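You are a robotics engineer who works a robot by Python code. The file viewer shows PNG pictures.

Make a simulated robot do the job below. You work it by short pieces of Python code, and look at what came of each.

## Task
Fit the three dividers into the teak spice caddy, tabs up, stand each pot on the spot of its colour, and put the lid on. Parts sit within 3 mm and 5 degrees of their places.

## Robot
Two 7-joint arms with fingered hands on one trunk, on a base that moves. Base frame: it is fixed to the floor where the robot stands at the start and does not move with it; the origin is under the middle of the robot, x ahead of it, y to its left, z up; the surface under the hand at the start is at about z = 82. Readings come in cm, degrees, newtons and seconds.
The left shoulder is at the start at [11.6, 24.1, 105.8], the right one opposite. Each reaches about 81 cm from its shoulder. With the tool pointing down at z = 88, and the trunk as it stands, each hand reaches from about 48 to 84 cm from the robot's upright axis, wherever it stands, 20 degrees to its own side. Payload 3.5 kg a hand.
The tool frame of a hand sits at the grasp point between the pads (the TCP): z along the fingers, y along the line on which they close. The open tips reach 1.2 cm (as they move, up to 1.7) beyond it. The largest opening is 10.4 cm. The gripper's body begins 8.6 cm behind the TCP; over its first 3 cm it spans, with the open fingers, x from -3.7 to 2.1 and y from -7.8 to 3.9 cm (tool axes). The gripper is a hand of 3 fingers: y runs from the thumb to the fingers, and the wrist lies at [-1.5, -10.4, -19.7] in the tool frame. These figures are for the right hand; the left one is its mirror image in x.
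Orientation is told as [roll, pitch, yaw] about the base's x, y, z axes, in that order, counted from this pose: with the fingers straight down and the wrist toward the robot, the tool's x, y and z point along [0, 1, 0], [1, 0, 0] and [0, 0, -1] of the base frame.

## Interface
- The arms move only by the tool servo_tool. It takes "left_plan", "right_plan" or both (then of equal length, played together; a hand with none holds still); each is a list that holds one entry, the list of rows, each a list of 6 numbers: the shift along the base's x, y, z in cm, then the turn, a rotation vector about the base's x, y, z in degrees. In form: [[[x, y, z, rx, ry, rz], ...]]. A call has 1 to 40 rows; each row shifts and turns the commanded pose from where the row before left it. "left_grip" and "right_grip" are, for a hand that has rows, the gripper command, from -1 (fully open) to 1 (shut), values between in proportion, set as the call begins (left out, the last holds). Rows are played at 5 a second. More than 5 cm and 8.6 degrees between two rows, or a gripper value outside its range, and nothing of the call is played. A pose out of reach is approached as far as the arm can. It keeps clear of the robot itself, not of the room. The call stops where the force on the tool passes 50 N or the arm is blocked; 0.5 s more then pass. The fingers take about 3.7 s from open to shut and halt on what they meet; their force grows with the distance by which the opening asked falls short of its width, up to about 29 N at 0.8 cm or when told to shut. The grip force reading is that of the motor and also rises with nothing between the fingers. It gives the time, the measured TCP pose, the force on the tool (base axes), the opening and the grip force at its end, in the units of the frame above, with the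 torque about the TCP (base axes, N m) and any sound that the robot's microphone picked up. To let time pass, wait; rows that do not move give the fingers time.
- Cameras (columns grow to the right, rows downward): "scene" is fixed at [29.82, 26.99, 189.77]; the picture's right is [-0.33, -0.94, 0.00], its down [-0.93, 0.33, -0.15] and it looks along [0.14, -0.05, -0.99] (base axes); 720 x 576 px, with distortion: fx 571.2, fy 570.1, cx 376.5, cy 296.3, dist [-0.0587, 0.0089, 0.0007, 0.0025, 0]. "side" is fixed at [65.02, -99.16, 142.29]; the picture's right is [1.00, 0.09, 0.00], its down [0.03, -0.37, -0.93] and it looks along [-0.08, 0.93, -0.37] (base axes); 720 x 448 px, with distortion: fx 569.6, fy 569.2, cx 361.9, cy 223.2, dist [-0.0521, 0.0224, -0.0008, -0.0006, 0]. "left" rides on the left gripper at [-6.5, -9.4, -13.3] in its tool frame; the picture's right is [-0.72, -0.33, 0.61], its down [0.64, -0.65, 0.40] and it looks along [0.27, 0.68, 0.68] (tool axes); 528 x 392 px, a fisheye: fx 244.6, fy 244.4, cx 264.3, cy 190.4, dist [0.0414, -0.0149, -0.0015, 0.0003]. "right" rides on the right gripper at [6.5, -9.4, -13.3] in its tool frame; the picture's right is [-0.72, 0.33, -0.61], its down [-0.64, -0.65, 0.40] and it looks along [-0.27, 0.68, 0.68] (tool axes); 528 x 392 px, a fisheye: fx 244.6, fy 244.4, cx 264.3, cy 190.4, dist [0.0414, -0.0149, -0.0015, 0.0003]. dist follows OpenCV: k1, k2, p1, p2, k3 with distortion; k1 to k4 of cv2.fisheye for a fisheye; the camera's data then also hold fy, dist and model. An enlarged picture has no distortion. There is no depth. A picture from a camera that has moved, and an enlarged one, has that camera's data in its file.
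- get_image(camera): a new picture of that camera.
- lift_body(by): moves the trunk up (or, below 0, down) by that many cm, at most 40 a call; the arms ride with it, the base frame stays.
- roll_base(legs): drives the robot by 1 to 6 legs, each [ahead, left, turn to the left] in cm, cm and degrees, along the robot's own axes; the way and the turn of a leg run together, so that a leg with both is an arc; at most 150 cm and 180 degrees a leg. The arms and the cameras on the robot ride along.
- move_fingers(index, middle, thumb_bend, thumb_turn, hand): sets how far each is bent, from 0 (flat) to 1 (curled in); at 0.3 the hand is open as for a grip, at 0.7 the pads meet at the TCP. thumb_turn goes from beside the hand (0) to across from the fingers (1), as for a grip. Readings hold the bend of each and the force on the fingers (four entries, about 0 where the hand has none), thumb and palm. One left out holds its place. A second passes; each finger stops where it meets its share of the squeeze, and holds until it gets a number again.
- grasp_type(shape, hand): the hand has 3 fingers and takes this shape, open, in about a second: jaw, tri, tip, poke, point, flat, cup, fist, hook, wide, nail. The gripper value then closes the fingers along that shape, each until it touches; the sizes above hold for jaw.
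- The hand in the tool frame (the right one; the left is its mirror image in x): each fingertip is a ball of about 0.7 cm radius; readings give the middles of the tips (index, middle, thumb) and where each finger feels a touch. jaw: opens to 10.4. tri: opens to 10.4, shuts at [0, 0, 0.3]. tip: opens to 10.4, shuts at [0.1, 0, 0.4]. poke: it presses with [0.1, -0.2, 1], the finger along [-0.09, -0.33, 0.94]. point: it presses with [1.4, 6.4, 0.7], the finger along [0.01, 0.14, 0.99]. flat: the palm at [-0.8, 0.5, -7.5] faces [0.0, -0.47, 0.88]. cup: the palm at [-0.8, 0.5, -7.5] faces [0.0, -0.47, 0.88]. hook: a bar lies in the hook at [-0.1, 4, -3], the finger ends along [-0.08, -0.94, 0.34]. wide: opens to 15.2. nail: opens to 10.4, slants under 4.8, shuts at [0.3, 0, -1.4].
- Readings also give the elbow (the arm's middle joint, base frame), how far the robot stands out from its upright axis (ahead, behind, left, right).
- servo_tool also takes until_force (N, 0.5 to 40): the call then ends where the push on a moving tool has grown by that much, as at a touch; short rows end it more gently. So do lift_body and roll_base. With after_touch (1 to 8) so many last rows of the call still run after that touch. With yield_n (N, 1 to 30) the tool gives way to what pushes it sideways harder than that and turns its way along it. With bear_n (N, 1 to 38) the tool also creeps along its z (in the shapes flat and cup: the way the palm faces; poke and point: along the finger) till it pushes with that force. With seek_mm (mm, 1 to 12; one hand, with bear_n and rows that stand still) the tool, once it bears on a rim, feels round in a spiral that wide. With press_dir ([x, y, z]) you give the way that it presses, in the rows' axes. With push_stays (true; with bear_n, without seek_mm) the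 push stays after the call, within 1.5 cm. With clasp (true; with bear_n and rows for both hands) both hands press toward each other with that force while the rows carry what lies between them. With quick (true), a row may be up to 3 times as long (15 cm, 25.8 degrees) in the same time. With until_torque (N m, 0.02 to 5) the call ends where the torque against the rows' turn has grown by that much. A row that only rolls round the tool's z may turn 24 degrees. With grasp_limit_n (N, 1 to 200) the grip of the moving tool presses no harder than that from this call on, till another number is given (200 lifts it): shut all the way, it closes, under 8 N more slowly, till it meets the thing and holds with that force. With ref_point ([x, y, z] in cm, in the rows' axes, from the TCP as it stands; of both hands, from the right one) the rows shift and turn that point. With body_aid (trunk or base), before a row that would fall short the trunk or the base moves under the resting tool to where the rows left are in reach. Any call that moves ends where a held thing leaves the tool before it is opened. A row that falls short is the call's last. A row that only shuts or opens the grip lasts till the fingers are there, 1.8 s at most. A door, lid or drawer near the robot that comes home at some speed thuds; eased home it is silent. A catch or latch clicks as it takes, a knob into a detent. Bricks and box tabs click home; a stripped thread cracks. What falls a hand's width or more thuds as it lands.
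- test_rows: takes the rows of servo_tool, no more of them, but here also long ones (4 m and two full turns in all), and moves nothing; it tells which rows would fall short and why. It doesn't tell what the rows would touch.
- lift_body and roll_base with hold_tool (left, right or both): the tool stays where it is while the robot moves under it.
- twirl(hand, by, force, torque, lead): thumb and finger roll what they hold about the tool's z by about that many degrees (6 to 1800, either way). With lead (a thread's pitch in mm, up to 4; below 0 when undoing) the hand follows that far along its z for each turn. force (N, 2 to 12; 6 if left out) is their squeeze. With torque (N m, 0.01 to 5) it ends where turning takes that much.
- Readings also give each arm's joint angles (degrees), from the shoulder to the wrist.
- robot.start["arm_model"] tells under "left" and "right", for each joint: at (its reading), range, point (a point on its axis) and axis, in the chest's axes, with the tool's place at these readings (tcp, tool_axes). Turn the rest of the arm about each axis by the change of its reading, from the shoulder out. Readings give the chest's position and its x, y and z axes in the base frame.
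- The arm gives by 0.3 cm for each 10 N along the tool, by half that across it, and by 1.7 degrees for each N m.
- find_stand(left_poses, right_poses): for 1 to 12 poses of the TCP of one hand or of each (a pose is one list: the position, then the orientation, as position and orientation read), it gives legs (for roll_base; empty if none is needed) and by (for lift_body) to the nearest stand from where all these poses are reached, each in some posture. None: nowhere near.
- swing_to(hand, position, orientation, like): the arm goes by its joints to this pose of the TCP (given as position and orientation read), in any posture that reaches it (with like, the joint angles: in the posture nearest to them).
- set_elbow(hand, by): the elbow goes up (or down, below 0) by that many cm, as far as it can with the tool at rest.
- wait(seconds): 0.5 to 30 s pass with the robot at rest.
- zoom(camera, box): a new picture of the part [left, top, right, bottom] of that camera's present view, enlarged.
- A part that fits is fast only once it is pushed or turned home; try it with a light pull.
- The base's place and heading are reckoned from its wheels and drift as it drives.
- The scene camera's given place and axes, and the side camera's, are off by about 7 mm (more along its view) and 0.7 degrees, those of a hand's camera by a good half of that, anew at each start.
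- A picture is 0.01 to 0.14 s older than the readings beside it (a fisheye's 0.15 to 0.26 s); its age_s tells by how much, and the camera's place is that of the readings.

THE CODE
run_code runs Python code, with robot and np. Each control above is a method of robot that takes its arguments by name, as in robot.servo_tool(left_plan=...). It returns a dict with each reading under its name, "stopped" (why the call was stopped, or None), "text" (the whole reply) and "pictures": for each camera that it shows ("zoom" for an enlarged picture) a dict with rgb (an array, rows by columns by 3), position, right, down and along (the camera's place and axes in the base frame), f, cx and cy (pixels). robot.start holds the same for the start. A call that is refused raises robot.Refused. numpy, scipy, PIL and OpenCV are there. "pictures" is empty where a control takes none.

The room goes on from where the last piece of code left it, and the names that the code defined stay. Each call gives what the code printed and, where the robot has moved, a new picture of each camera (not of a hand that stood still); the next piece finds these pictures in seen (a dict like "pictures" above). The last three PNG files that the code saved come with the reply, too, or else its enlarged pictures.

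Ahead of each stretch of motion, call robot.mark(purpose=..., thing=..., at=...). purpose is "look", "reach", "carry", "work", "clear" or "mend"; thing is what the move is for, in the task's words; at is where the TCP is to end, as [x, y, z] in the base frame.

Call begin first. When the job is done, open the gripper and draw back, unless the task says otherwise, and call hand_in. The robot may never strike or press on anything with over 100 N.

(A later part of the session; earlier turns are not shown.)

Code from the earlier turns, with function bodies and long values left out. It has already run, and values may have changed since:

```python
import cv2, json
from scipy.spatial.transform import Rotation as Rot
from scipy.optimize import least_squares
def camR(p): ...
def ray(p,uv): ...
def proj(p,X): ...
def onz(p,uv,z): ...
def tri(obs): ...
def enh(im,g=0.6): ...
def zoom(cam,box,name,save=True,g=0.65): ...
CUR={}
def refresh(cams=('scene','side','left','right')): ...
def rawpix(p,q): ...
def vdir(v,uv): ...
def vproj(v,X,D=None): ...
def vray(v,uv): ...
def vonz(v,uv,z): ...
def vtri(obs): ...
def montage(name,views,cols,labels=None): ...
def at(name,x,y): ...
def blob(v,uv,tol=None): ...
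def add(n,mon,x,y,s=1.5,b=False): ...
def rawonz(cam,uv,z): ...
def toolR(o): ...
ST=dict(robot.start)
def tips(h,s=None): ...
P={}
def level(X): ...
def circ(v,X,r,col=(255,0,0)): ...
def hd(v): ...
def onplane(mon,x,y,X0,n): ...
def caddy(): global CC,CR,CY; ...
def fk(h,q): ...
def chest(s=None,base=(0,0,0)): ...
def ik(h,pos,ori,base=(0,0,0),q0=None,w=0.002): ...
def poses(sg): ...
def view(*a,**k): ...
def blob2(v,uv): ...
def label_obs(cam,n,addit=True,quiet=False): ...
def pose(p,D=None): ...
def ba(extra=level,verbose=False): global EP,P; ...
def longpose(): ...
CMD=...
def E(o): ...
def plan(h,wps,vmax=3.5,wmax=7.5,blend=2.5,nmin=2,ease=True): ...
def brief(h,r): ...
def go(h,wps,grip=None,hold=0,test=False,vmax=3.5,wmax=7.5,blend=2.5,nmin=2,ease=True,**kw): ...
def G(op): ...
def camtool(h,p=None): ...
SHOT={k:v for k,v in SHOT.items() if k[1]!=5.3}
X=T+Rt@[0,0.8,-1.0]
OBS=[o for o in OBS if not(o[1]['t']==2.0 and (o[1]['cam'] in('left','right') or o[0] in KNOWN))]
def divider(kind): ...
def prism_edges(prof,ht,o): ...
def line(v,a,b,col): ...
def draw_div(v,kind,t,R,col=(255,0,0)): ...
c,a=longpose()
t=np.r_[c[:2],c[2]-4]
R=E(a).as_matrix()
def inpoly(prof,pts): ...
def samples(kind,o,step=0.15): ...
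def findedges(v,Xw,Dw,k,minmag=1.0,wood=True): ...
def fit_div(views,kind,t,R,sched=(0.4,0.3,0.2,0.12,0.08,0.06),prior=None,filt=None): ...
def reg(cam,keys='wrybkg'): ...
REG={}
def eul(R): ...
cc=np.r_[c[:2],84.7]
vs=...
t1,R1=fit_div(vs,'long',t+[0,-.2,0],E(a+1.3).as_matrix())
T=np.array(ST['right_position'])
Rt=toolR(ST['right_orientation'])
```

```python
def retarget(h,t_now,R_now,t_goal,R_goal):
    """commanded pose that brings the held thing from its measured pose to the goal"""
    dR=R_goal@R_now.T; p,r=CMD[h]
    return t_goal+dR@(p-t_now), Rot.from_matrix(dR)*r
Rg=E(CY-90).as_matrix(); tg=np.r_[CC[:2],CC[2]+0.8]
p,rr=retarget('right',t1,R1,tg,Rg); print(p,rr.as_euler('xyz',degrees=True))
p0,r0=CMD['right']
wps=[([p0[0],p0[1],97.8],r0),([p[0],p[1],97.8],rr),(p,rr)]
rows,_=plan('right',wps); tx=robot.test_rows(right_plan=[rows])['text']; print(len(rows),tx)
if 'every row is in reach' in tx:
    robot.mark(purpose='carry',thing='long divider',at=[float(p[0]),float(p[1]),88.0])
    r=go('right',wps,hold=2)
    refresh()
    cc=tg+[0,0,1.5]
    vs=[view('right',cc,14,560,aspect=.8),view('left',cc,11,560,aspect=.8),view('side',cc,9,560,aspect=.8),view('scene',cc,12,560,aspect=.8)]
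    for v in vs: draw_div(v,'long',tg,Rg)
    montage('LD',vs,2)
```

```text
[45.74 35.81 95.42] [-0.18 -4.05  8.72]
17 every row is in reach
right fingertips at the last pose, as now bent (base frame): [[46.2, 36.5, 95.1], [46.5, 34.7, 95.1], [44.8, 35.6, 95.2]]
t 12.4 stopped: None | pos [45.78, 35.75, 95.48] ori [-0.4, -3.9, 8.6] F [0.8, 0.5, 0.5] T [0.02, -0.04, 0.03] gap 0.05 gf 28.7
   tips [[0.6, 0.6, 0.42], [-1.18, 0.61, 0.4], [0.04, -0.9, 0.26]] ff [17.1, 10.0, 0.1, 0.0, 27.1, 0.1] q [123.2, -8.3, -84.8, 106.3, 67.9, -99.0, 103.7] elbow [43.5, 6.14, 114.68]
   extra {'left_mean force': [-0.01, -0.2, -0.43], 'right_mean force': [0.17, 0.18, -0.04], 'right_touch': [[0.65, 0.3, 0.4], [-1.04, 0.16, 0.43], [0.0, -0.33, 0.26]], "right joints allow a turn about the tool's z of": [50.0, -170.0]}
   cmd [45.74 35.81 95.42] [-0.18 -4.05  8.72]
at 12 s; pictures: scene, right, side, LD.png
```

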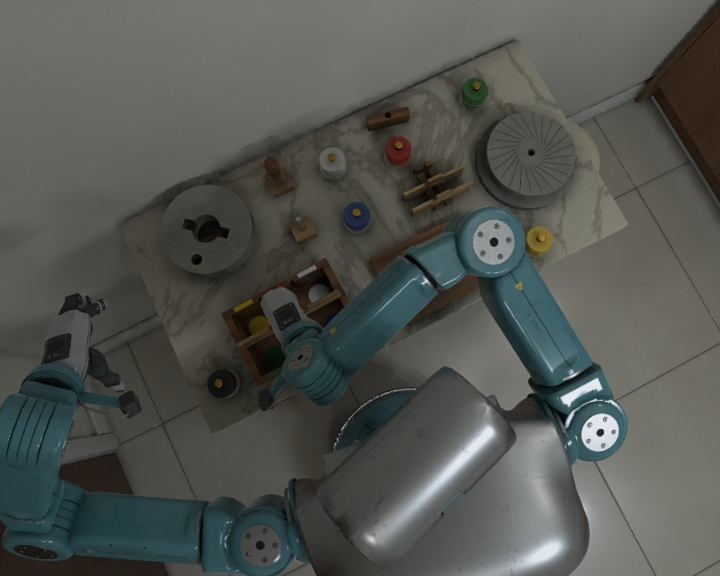

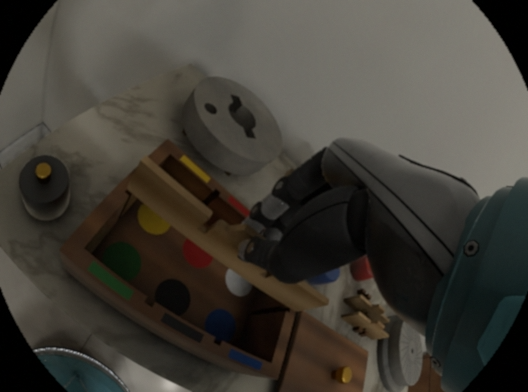

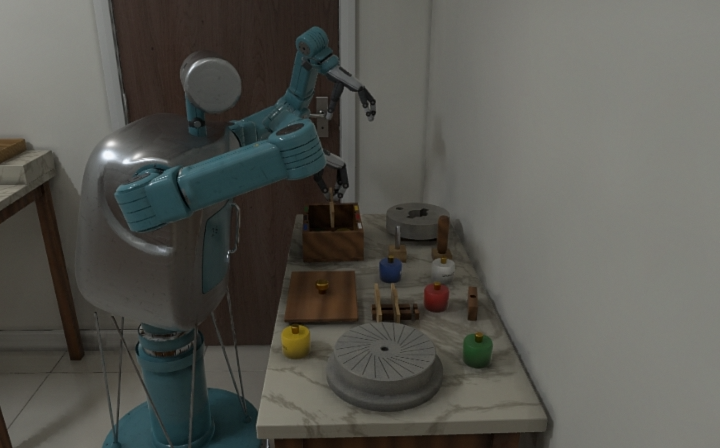

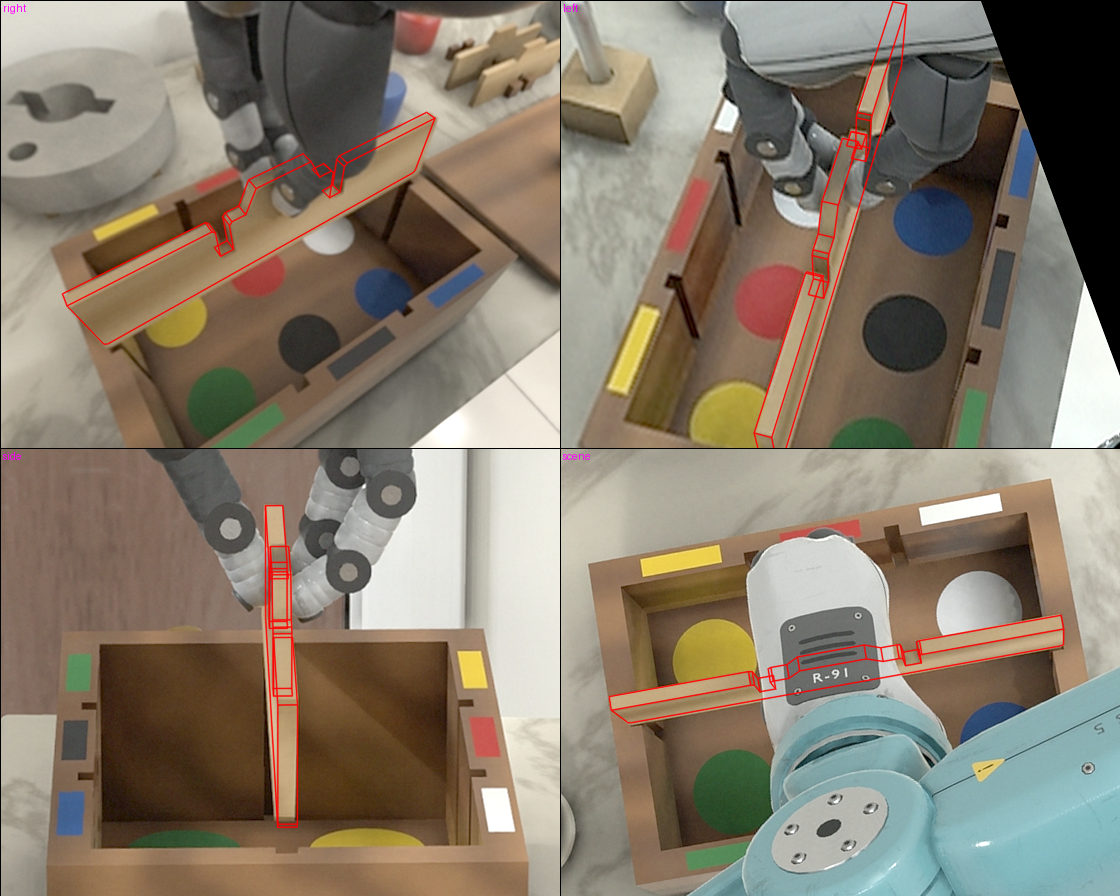

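```python
reg('right'); reg('left','ryg')
OBS+=REG[('right',ST['time_s'])]+REG[('left',ST['time_s'])]
for c_ in('side',):
    for k in 'wrybkg': label_obs(c_,'L'+k)
ba()
def caddy_edges():
    E_=[]; a,b,g,d=5.965,9.15,0.325,0.5
    pts=[(a,-b),(a,-3.165-g),(a+d,-3.165-g),(a+d,-3.165+g),(a,-3.165+g),(a,3.165-g),(a+d,3.165-g),(a+d,3.165+g),(a,3.165+g),(a,b),(g,b),(g,b+d),(-g,b+d),(-g,b)]
    pts=pts+[(-x,-y) for x,y in pts]
    for L in (pts,[(7.27,-10.455),(7.27,10.455),(-7.27,10.455),(-7.27,-10.455)]):
        E_+=[(np.r_[L[i],0],np.r_[L[(i+1)%len(L)],0]) for i in range(len(L))]
    return E_
def draw_caddy(v,col=(0,0,255)):
    for a,b in caddy_edges(): line(v,CC+CR@a,CC+CR@b,col)
def report(t,R,kind,off=0):
    L=9.6 if kind=='long' else 6.43
    print('centre in caddy',(t-CC)@CR-[0,off,0],'ang',eul(R)-[0,0,CY])
    for s in(1,-1): print('  end',s,'bottom',(t+s*L*R[:,0]-CC)@CR-[0,off,0],'top',(t+s*L*R[:,0]+4*R[:,2]-CC)@CR-[0,off,0])
def measure_long(t,R,sched=(0.2,0.15,0.1,0.08,0.06),cams=('right','left','side','scene')):
    cc=t+[0,0,2]
    def vw(c_):
        o=pose(dict(CUR[c_],t=ST['time_s']))[0]; up=np.cross(R[:,0],cc-o); up*=np.sign(up@CR[:,0])
        return view(c_,cc-(R[:,0]*1.5 if c_=='right' else 0),dict(right=12,left=11,side=8,scene=11)[c_],1100,aspect=.27,up=list(up))
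    vs=[vw(c_) for c_ in cams]
    t,R=fit_div(vs,'long',t,R,sched); report(t,R,'long'); montage('LD',vs,1); return t,R,vs
t2,R2,vs=measure_long(tg,Rg)
for sub in ([0,2],[1,2,3],[0,3]):
    tt,RR_=fit_div([vs[i] for i in sub],'long',t2,R2,(0.1,0.08,0.06)); report(tt,RR_,'long')
def ends(kind,off=0,half=1.8,cams=('right','left','side','scene'),dz=0.3,ov=None):
    vs=[]
    for s in(1,-1):
        X=CC+CR@([0,s*9.4,dz] if kind=='long' else [s*6.2,off,dz])
        for c_ in cams:
            v=view(c_,X,half,280); vs.append(v)
            if ov: draw_caddy(v); draw_div(v,kind,*ov)
    montage('EN',vs,len(cams))
ends('long',ov=(t2,R2))
```

```text
right Ly shift mm [1.13 0.81] iou 0.96 True
right Lb shift mm [2.05 0.28] iou 0.96 True
right Lk shift mm [1.35 0.64] iou 0.97 True
right Lg shift mm [0.24 0.97] iou 0.95 True
reg right 4 [ 0.02 -0.04  0.07  0.32 -0.14 -0.26] res px [-0.08  0.05 -0.29  0.11  0.2  -0.33 -0.08  0.14]
left Lr shift mm [ 0.4 -0.6] iou 0.96 True
left Ly shift mm [ 0.48 -0.47] iou 0.96 True
left Lg shift mm [-0.18 -0.62] iou 0.97 True
reg left 3 [-0.03  0.02 -0.01 -0.05 -0.04  0.03] res px [-0.07  0.09  0.01 -0.12  0.09 -0.02]
side Lw shift mm [-0.06  0.16] iou 0.95 True
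side Lr shift mm [0.01 0.17] iou 0.94 True
side Ly shift mm [-0.01  0.02] iou 0.95 True
side Lb shift mm [-0.05  0.2 ] iou 0.97 True
side Lk shift mm [ 0.07 -0.03] iou 0.94 True
side Lg shift mm [0.1  0.08] iou 0.96 True
scene [ 0.14 -0.24  0.73  0.44  0.59  0.12] +- [0.17 0.17 0.14 0.09 0.09 0.1 ]
side [-0.13 -0.13  1.37  0.04  0.32 -0.2 ] +- [0.22 0.1  0.21 0.03 0.09 0.05]
left [-0.27  0.18 -0.32 -0.13 -0.12 -0.27] +- [0.07 0.06 0.07 0.08 0.09 0.08]
right [ 0.22 -0.28  0.13 -0.09  0.02 -0.31] +- [0.06 0.05 0.06 0.08 0.07 0.07]
EP [-0.18  0.36 -0.06] [0.06 0.08 0.06]
 shot ('left', 0.0) [-0.01 -0.02 -0.01  0.02  0.01 -0.1 ]
 shot ('left', 6.7) [-0.    0.02  0.02 -0.03 -0.03  0.04]
 shot ('left', 12.4) [-0.01  0.02 -0.   -0.02 -0.01  0.03]
 shot ('right', 0.0) [-0.   -0.02  0.03  0.01  0.04  0.03]
 shot ('right', 6.7) [-0.03  0.01 -0.05 -0.1  -0.01  0.05]
 shot ('right', 12.4) [ 0.01 -0.03  0.03  0.13 -0.05 -0.12]
rms 0.6374168222015818
Kblue [61.42 18.56 87.58] [0.05 0.05 0.08]
Lr [52.23 36.86 89.96] [0.04 0.04 0.07]
caddy [45.7  35.76 89.94] [45.69 35.78 89.96] 9.398708911239892 [9.41 9.35 9.41 9.42 9.44 9.4  9.39 9.38 9.38]
   right 415 med mm 0.09;   left 370 med mm 0.11;   side 451 med mm 0.10;   scene 371 med mm 0.10;
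centre in caddy [-0.11  0.01  0.86] ang [ -1.55  -0.34 -89.88]
  end 1 bottom [-0.09 -9.59  0.92] top [ 0.02 -9.56  4.92]
  end -1 bottom [-0.13  9.61  0.8 ] top [-0.02  9.64  4.8 ]
   right 414 med mm 0.08;   side 449 med mm 0.09;
centre in caddy [-0.12  0.02  0.86] ang [ -1.61  -0.35 -89.88]
  end 1 bottom [-0.1  -9.58  0.92] top [ 0.02 -9.56  4.92]
  end -1 bottom [-0.14  9.62  0.8 ] top [-0.02  9.64  4.8 ]
   left 374 med mm 0.09;   side 451 med mm 0.10;   scene 370 med mm 0.10;
centre in caddy [-0.11  0.    0.89] ang [ -1.54  -0.49 -89.9 ]
  end 1 bottom [-0.09 -9.59  0.97] top [ 0.01 -9.56  4.97]
  end -1 bottom [-0.13  9.6   0.81] top [-0.02  9.64  4.81]
   right 413 med mm 0.08;   scene 372 med mm 0.07;
centre in caddy [-0.1   0.01  0.83] ang [ -1.56  -0.46 -89.96]
  end 1 bottom [-0.09 -9.59  0.91] top [ 0.02 -9.56  4.91]
  end -1 bottom [-0.1   9.61  0.76] top [0.01 9.64 4.75]
at 12 s; pictures: LD.png, EN.png
```

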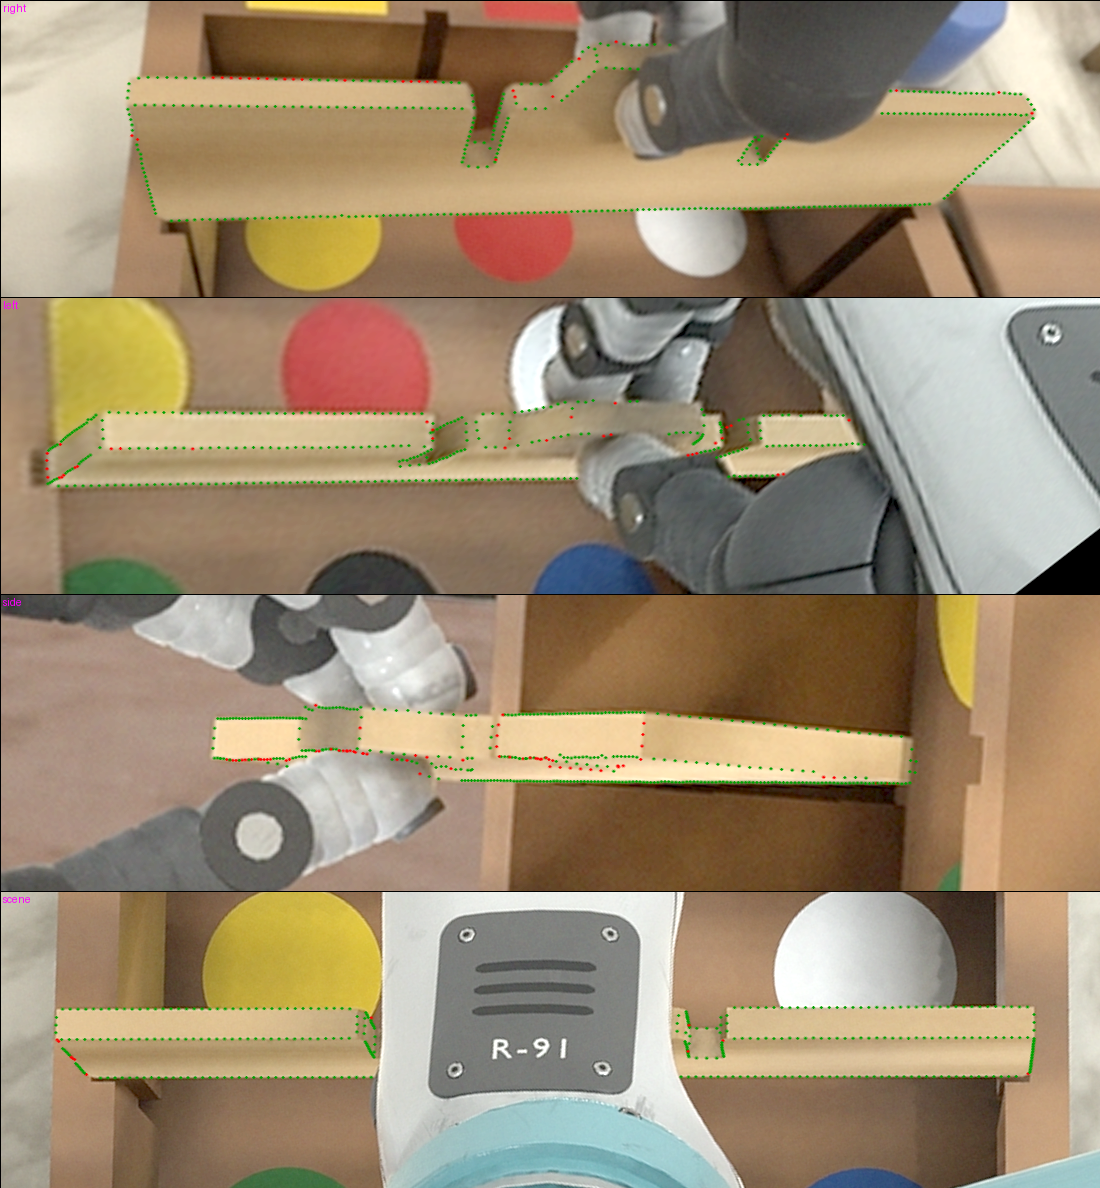

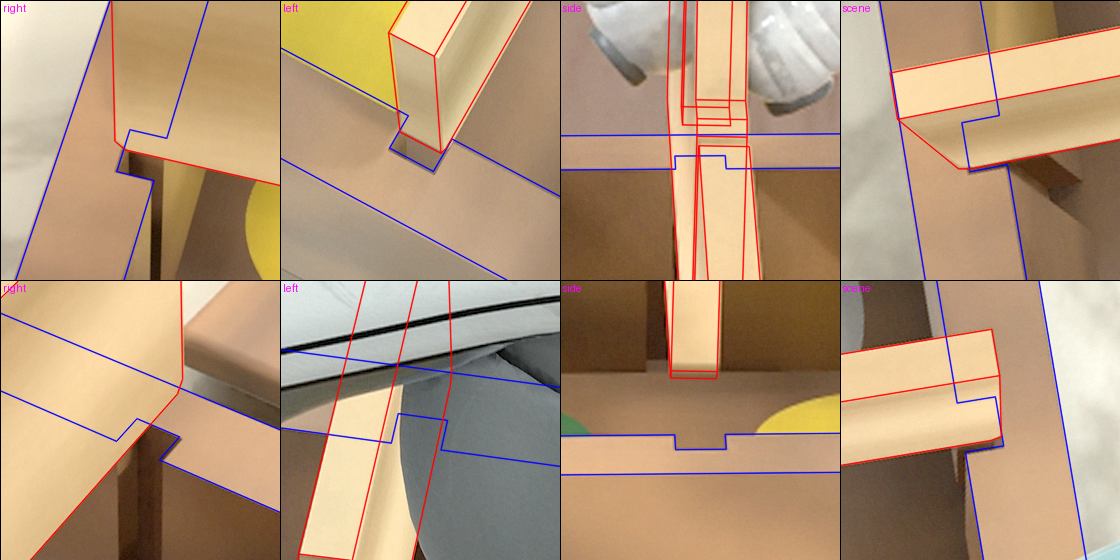

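```python
Rg=E(CY-90).as_matrix(); tg=CC+CR@[-0.01,0,0.15]
p,rr=retarget('right',t2,R2,tg,Rg)
r=go('right',[(p,rr)],hold=2,nmin=2)
refresh(); reg('right','ybkg'); reg('left','ryg')
t3,R3,vs=measure_long(tg,Rg)
ends('long')
```

```text
t 13.2 stopped: None | pos [45.61, 35.79, 94.73] ori [0.2, -5.6, 8.6] F [0.6, -0.3, 0.1] T [0.0, -0.01, -0.03] gap 0.04 gf 28.6
   tips [[0.62, 0.59, 0.43], [-1.18, 0.61, 0.4], [0.04, -0.83, 0.25]] ff [17.3, 9.2, 0.0, 0.0, 26.4, 0.0] q [125.8, -8.0, -88.4, 108.2, 67.9, -95.4, 107.3] elbow [42.98, 6.03, 115.73]
   extra {'left_mean force': [-0.12, 0.23, 0.21], 'right_mean force': [-0.3, -0.67, -0.52], 'right_touch': [[0.59, 0.18, 0.36], [-1.15, 0.27, 0.3], [0.13, -0.41, 0.28]], "right joints allow a turn about the tool's z of": [50.0, -180.0]}
   cmd [45.72 35.76 94.71] [ 0.18 -5.6   8.58]
right Ly shift mm [ 0.3 -0.3] iou 0.95 True
right Lb shift mm [-0.92 -0.45] iou 0.96 True
right Lk shift mm [-0.54 -0.82] iou 0.96 True
right Lg shift mm [ 0.67 -0.82] iou 0.97 True
reg right 4 [-0.04 -0.02 -0.11 -0.1   0.05  0.08] res px [ 0.18 -0.03 -0.02 -0.09 -0.06  0.08 -0.18  0.13]
left Lr shift mm [ 0.31 -0.93] iou 0.97 True
left Ly shift mm [ 0.42 -0.76] iou 0.96 True
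left Lg shift mm [-0.24 -0.82] iou 0.97 True
reg left 3 [ 0.    0.03  0.02 -0.05 -0.03  0.05] res px [-0.04  0.09  0.04 -0.07  0.01 -0.  ]
   right 422 med mm 0.10;   left 344 med mm 0.13;   side 482 med mm 0.11;   scene 374 med mm 0.08;
centre in caddy [0.02 0.01 0.11] ang [  0.36   0.06 -91.3 ]
  end 1 bottom [-0.19 -9.58  0.1 ] top [-0.22 -9.59  4.1 ]
  end -1 bottom [0.24 9.61 0.12] top [0.22 9.61 4.12]
at 13 s; pictures: scene, right, side, LD.png, EN.png
```

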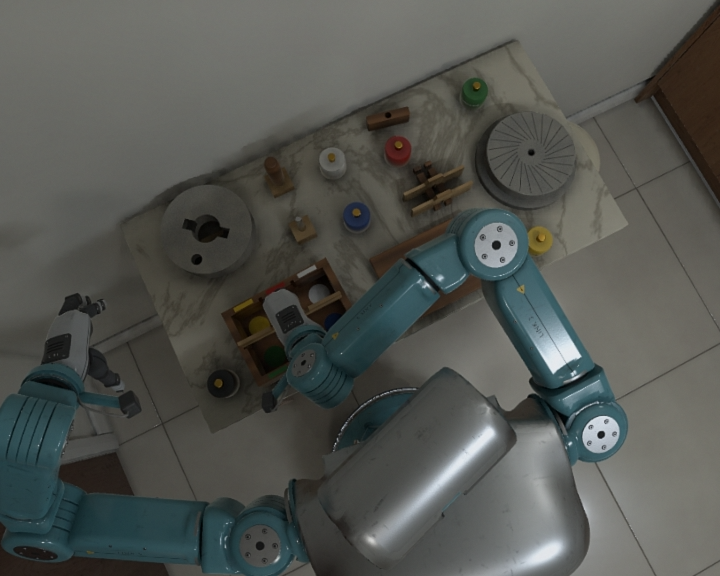

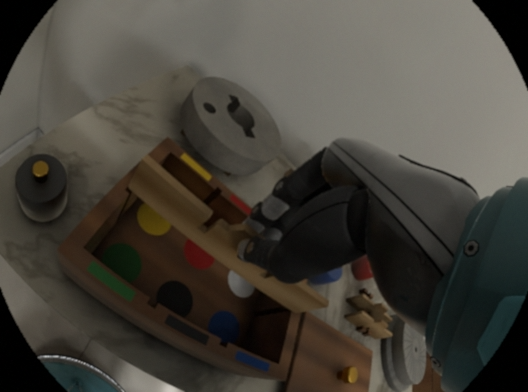

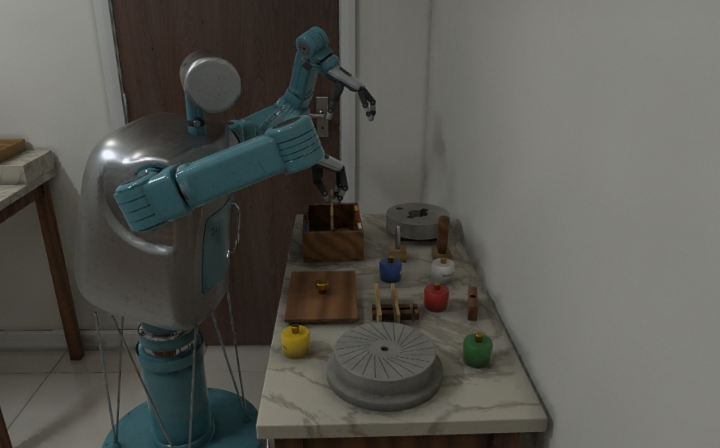

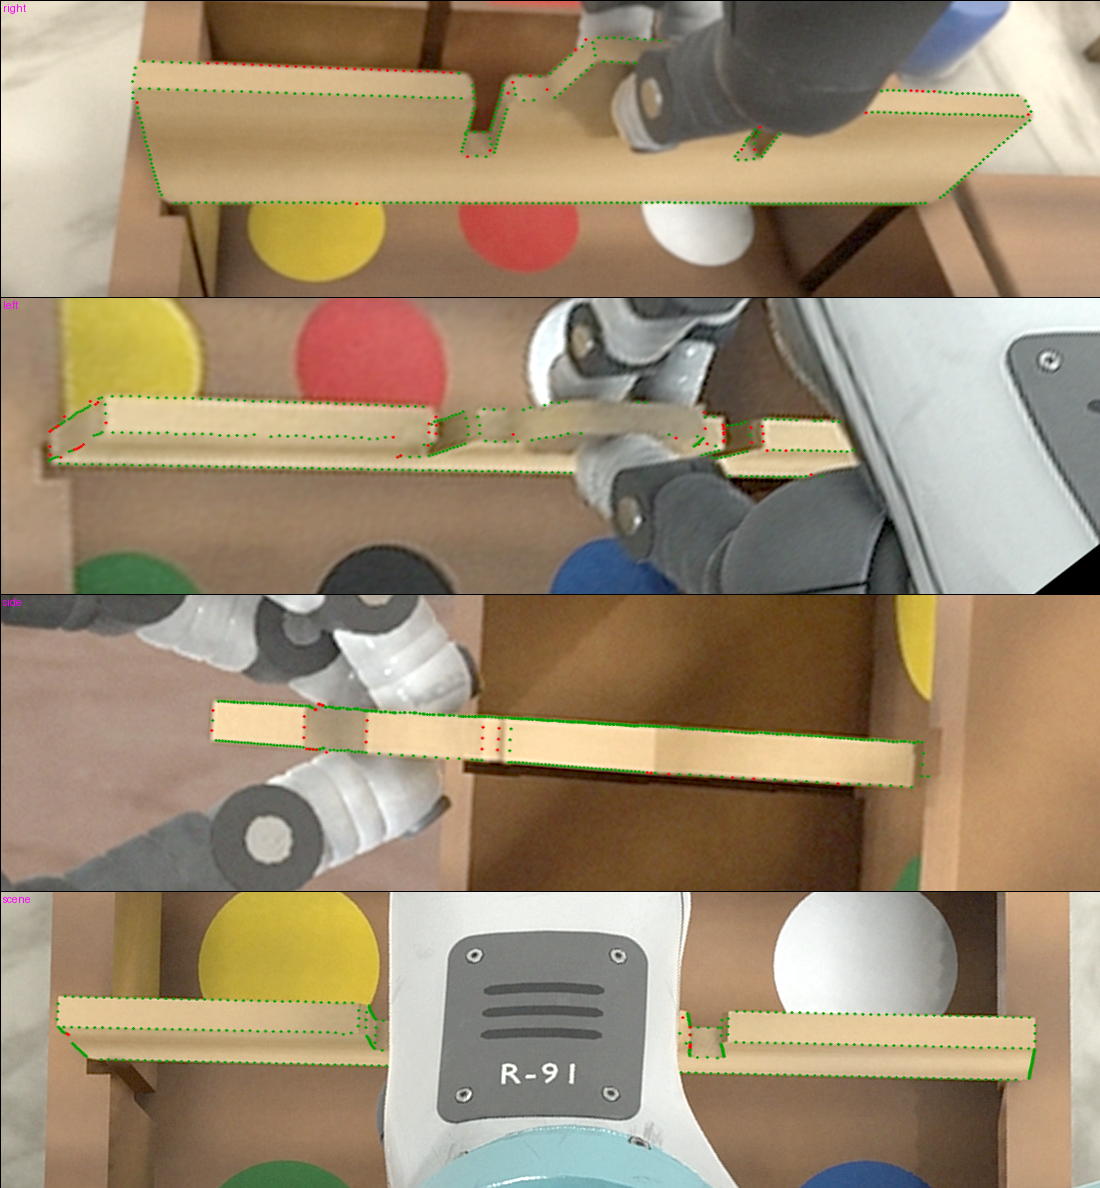

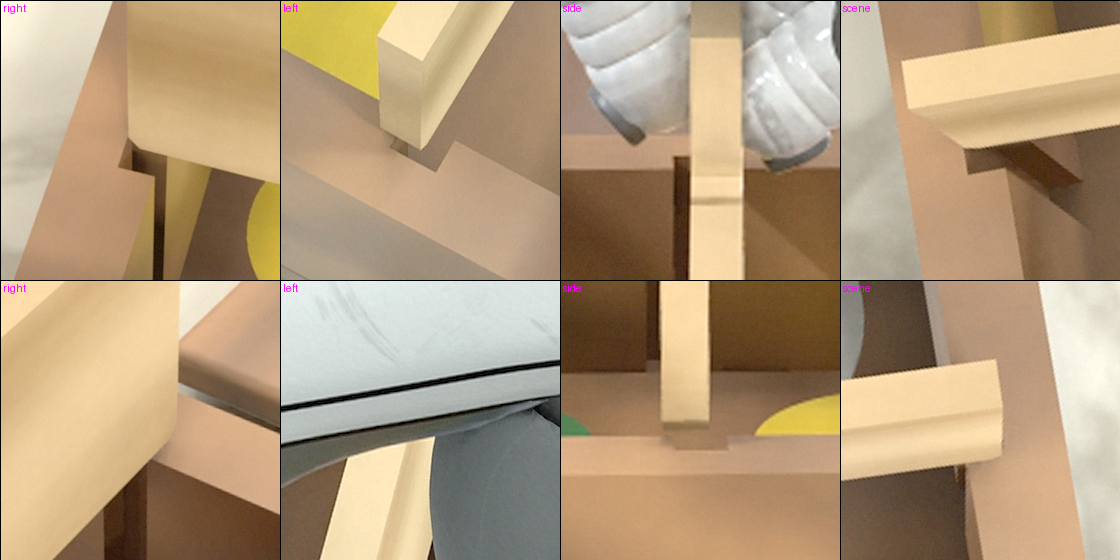

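```python
tg=CC+CR@[-0.005,0,0.10]
p,rr=retarget('right',t3,R3,tg,Rg)
r=go('right',[(p,rr)],hold=1,nmin=1)
refresh(); reg('right','ybkg'); reg('left','ryg')
t4,R4,vs=measure_long(tg,Rg)
ends('long')
```

```text
t 13.9 stopped: None | pos [45.59, 35.81, 94.69] ori [0.4, -5.2, 9.9] F [0.2, 0.0, -0.2] T [-0.03, 0.0, -0.03] gap 0.04 gf 28.9
   tips [[0.62, 0.59, 0.43], [-1.18, 0.61, 0.4], [0.04, -0.83, 0.25]] ff [17.4, 9.2, 0.0, 0.1, 26.4, 0.0] q [125.4, -7.4, -88.2, 108.7, 67.7, -94.5, 106.1] elbow [43.06, 5.77, 115.94]
   extra {'right_touch': [[0.59, 0.23, 0.42], [-1.12, 0.19, 0.29], [0.12, -0.35, 0.31]], "right joints allow a turn about the tool's z of": [50.0, -170.0]}
   cmd [45.72 35.75 94.71] [ 0.13 -5.24  9.88]
right Ly shift mm [-0.39 -0.74] iou 0.97 True
right Lb shift mm [-0.58 -1.41] iou 0.95 True
right Lk shift mm [ 0.09 -1.06] iou 0.96 True
right Lg shift mm [0.63 0.03] iou 0.92 True
reg right 4 [-0.09 -0.01  0.08 -0.28  0.07  0.32] res px [ 0.13  0.08  0.18  0.04 -0.07  0.03 -0.12 -0.22]
left Lr shift mm [ 0.14 -0.45] iou 0.96 True
left Ly shift mm [ 0.16 -0.35] iou 0.96 True
left Lg shift mm [-0.12 -0.44] iou 0.96 True
reg left 3 [ 0.    0.02  0.01 -0.01 -0.02  0.04] res px [-0.08  0.04  0.1  -0.06  0.02  0.04]
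   right 420 med mm 0.11;   left 364 med mm 0.27;   side 475 med mm 0.10;   scene 379 med mm 0.08;
centre in caddy [-0.03  0.04  0.13] ang [ -0.25   0.32 -90.27]
  end 1 bottom [-0.07 -9.56  0.07] top [-0.06 -9.58  4.07]
  end -1 bottom [0.02 9.64 0.18] top [0.03 9.62 4.18]
at 14 s; pictures: scene, side, LD.png, EN.png
```

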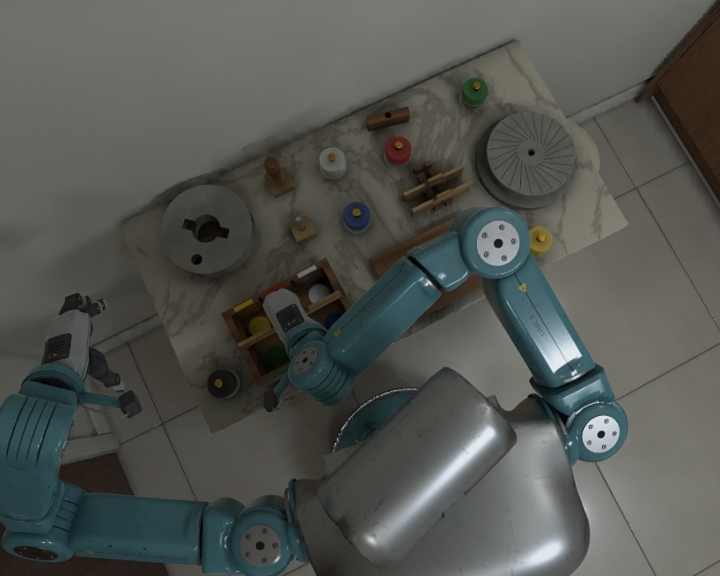

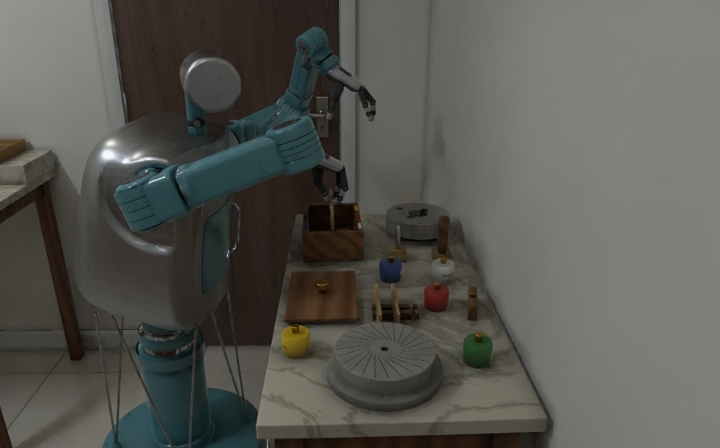

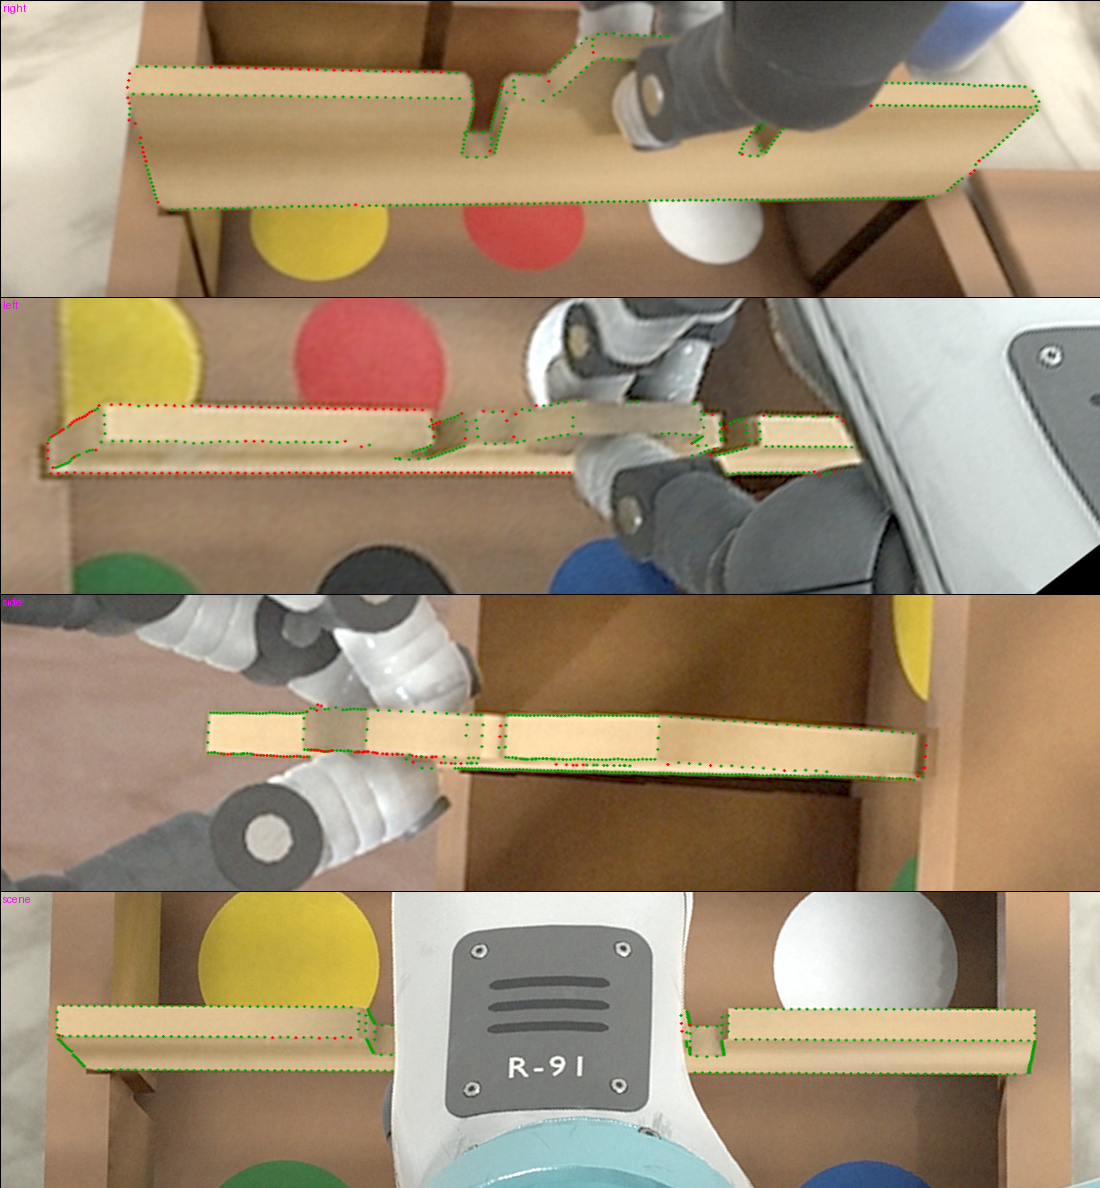

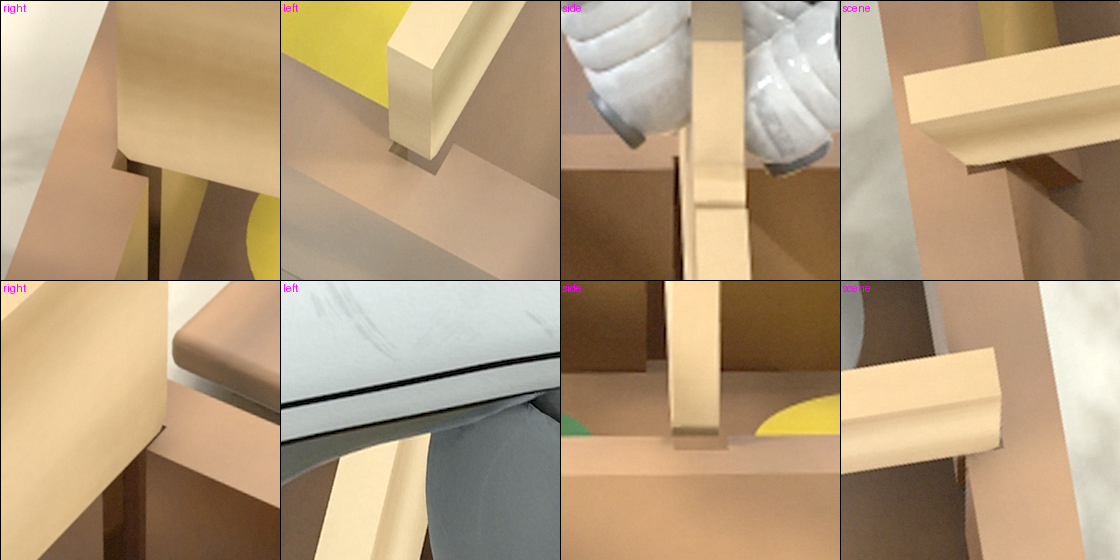

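```python
p0,r0=CMD['right']
p1=p0+CR@[0.02,-0.02,-0.05]; r1=E(0.13)*r0
r=go('right',[(p1,r1),(p1+[0,0,-0.65],r1)],vmax=0.2,wmax=0.3,blend=0.02,until_force=3)
refresh(); reg('right','ybkg'); reg('left','ryg')
dz=ST['right_position'][2]-94.69
t5,R5,vs=measure_long(tg+[0,0,dz],Rg)
ends('long')
```

```text
t 15.3 stopped: None | pos [45.73, 35.61, 94.1] ori [0.2, -5.4, 9.9] F [0.4, 1.0, 0.8] T [-0.09, -0.02, -0.01] gap 0.05 gf 29.3
   tips [[0.62, 0.59, 0.43], [-1.18, 0.61, 0.4], [0.04, -0.83, 0.25]] ff [16.9, 9.8, 0.1, 0.1, 26.7, 0.0] q [124.8, -7.5, -89.0, 109.1, 66.9, -94.4, 106.7] elbow [43.05, 5.78, 115.49]
   extra {'right_touch': [[0.65, 0.18, 0.48], [-1.0, 0.2, 0.27], [0.08, -0.42, 0.3]], "right joints allow a turn about the tool's z of": [50.0, -180.0]}
   cmd [45.74 35.73 94.01] [ 0.13 -5.24 10.01]
right Ly shift mm [-0.17 -0.34] iou 0.98 True
right Lb shift mm [-0.59 -0.47] iou 0.97 True
right Lk shift mm [-0.3  -0.61] iou 0.96 True
right Lg shift mm [ 0.26 -0.46] iou 0.97 True
reg right 4 [-0.05  0.02 -0.03 -0.07  0.09  0.11] res px [ 0.22 -0.09 -0.06 -0.09 -0.14  0.24 -0.03  0.17]
left Lr shift mm [ 0.28 -0.53] iou 0.98 True
left Ly shift mm [ 0.33 -0.44] iou 0.97 True
left Lg shift mm [-0.09 -0.59] iou 0.97 True
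reg left 3 [-0.01  0.03  0.01 -0.01 -0.02  0.03] res px [-0.05 -0.01  0.07  0.    0.01  0.04]
   right 422 med mm 0.11;   left 364 med mm 0.30;   side 476 med mm 0.12;   scene 405 med mm 0.07;
centre in caddy [-0.05 -0.27 -0.5 ] ang [ -0.14  -2.87 -90.39]
  end 1 bottom [-0.12 -9.86 -0.02] top [-0.11 -9.66  3.97]
  end -1 bottom [ 0.01  9.32 -0.98] top [0.02 9.52 3.01]
at 15 s; pictures: scene, right, side, LD.png, EN.png
```

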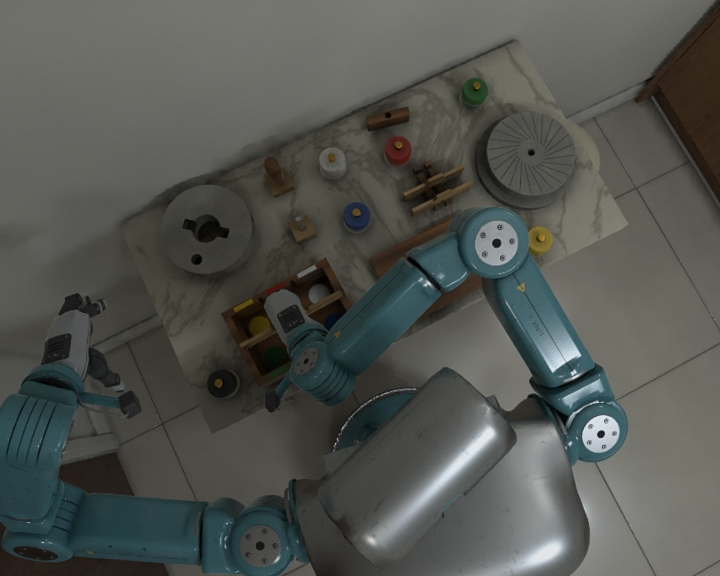

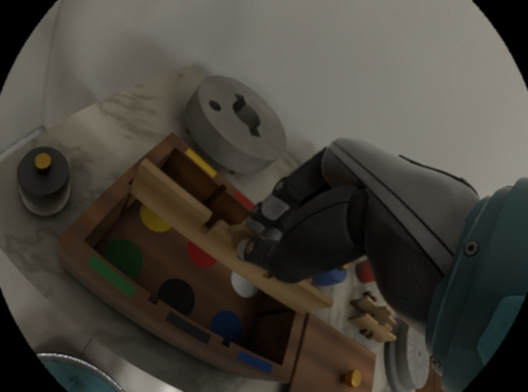

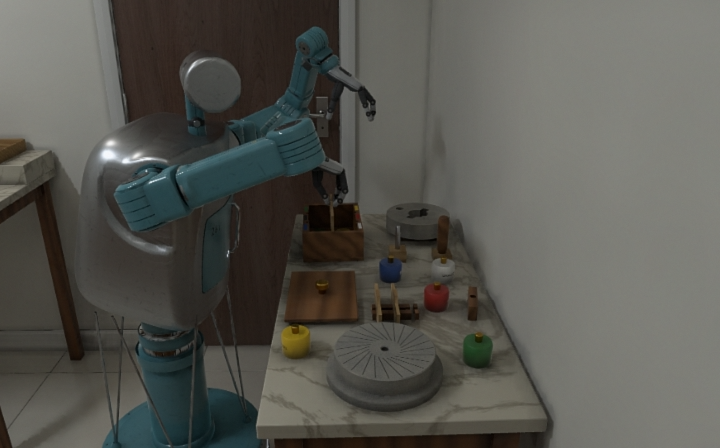

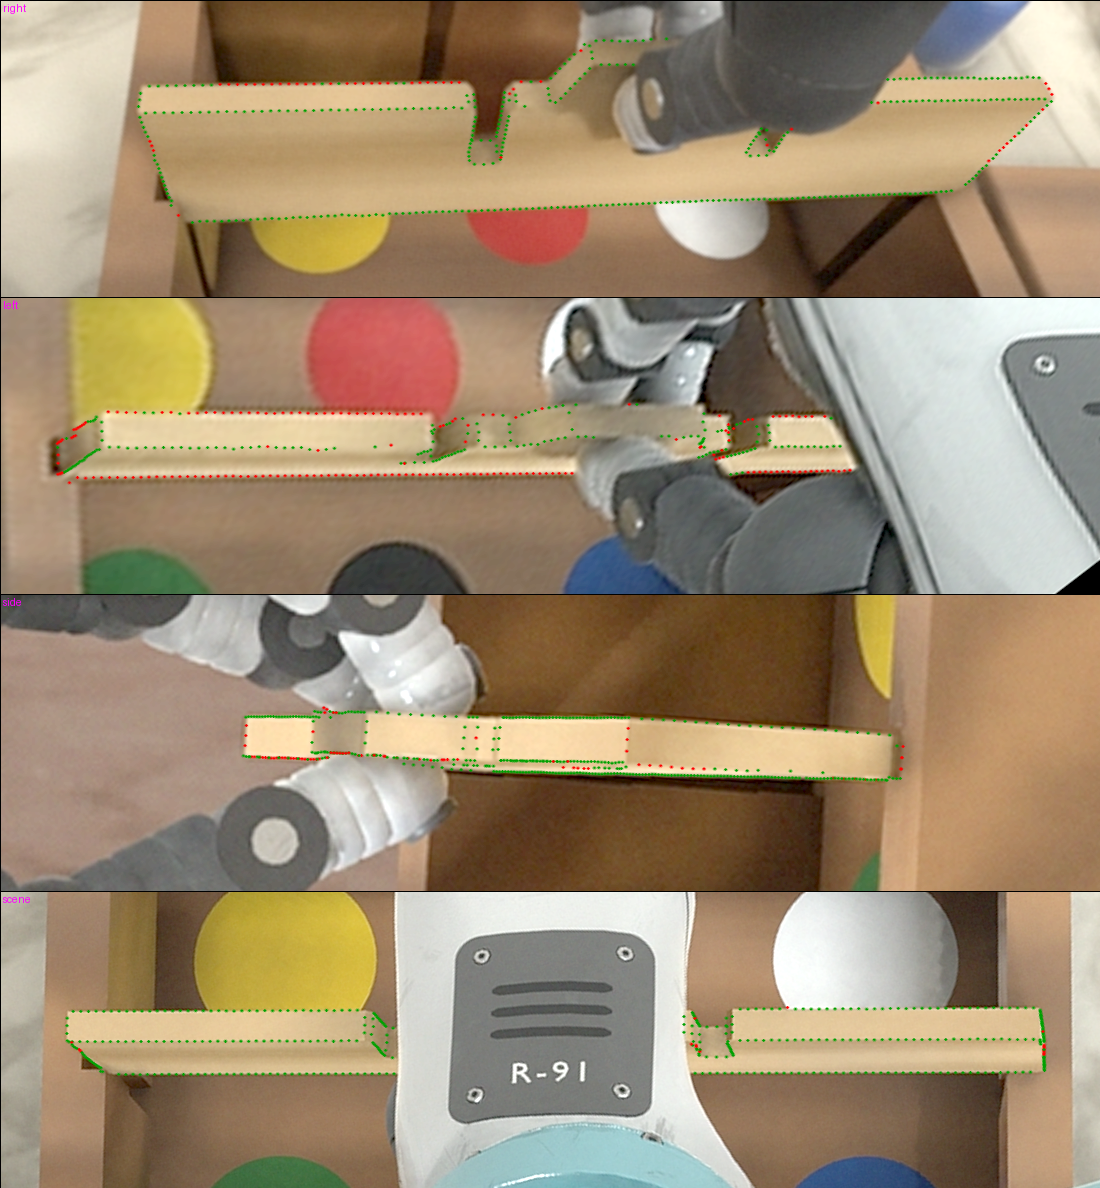

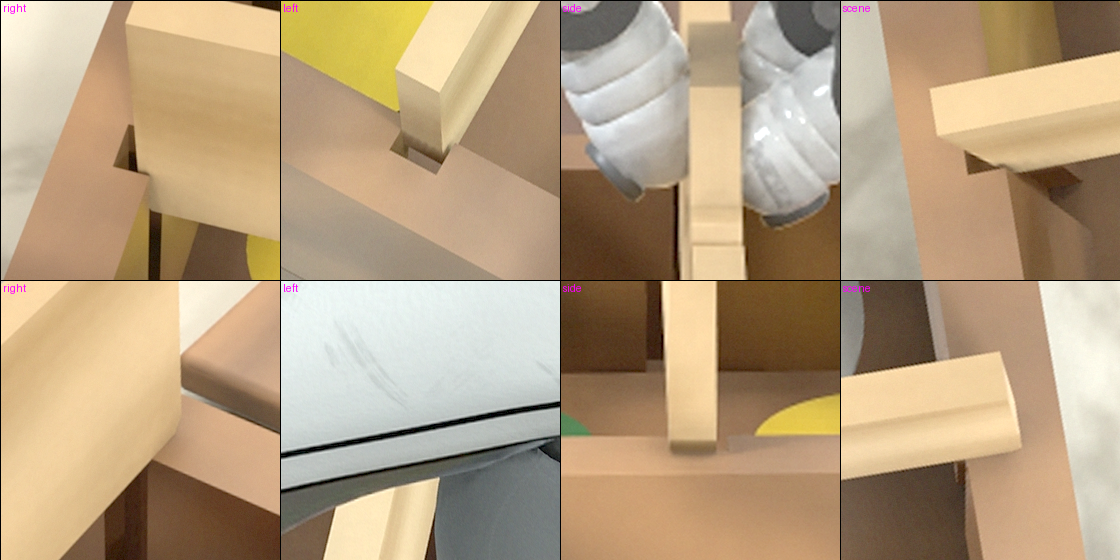

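```python
robot.mark(purpose='work',thing='long divider',at=[45.7,35.8,88.0])
Rg2=E([0,-2.87,CY-90+0.03]).as_matrix(); tg2=CC+CR@[0.015,-9.62,0.02]-9.6*Rg2[:,0]
p,rr=retarget('right',t5,R5,tg2,Rg2)
r=go('right',[(p,rr)],hold=2,nmin=2)
refresh(); reg('right','ybkg'); reg('left','ryg')
t6,R6,vs=measure_long(tg2,Rg2)
ends('long')
```

```text
t 16.2 stopped: None | pos [45.67, 35.87, 94.09] ori [0.2, -5.4, 10.3] F [1.1, -2.9, 0.1] T [-0.05, 0.0, 0.02] gap 0.05 gf 28.4
   tips [[0.62, 0.59, 0.43], [-1.18, 0.61, 0.4], [0.04, -0.83, 0.25]] ff [17.3, 9.5, 0.0, 0.0, 26.8, 0.1] q [124.8, -7.7, -89.0, 108.8, 66.8, -94.1, 106.2] elbow [43.06, 5.74, 115.54]
   extra {'left_mean force': [0.19, 0.05, -0.1], 'right_mean force': [0.4, -1.29, 0.4], 'right_touch': [[0.68, 0.24, 0.42], [-1.05, 0.22, 0.31], [0.08, -0.38, 0.34]], "right joints allow a turn about the tool's z of": [50.0, -170.0]}
   cmd [45.75 35.98 94.05] [ 0.13 -5.38 10.44]
right Ly shift mm [ 0.25 -0.63] iou 0.98 True
right Lb shift mm [-1.24 -0.59] iou 0.95 True
right Lk shift mm [-0.77 -1.07] iou 0.97 True
right Lg shift mm [ 0.51 -1.11] iou 0.95 True
reg right 4 [-0.06  0.02 -0.11 -0.07  0.05  0.09] res px [ 0.07 -0.1   0.1  -0.14 -0.22  0.36  0.14  0.08]
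left Lr shift mm [ 0.29 -0.58] iou 0.97 True
left Ly shift mm [ 0.36 -0.43] iou 0.97 True
left Lg shift mm [-0.09 -0.62] iou 0.95 True
reg left 3 [-0.01  0.02  0.02 -0.02 -0.03  0.05] res px [-0.04  0.07  0.04 -0.08  0.03  0.02]
   right 418 med mm 0.12;   left 349 med mm 0.29;   side 446 med mm 0.11;   scene 376 med mm 0.07;
centre in caddy [-0.01  0.1  -0.57] ang [ -0.12  -0.52 -89.82]
  end 1 bottom [ 0.02 -9.5  -0.48] top [ 0.03 -9.47  3.52]
  end -1 bottom [-0.04  9.7  -0.65] top [-0.03  9.73  3.35]
at 16 s; pictures: scene, side, LD.png, EN.png
```

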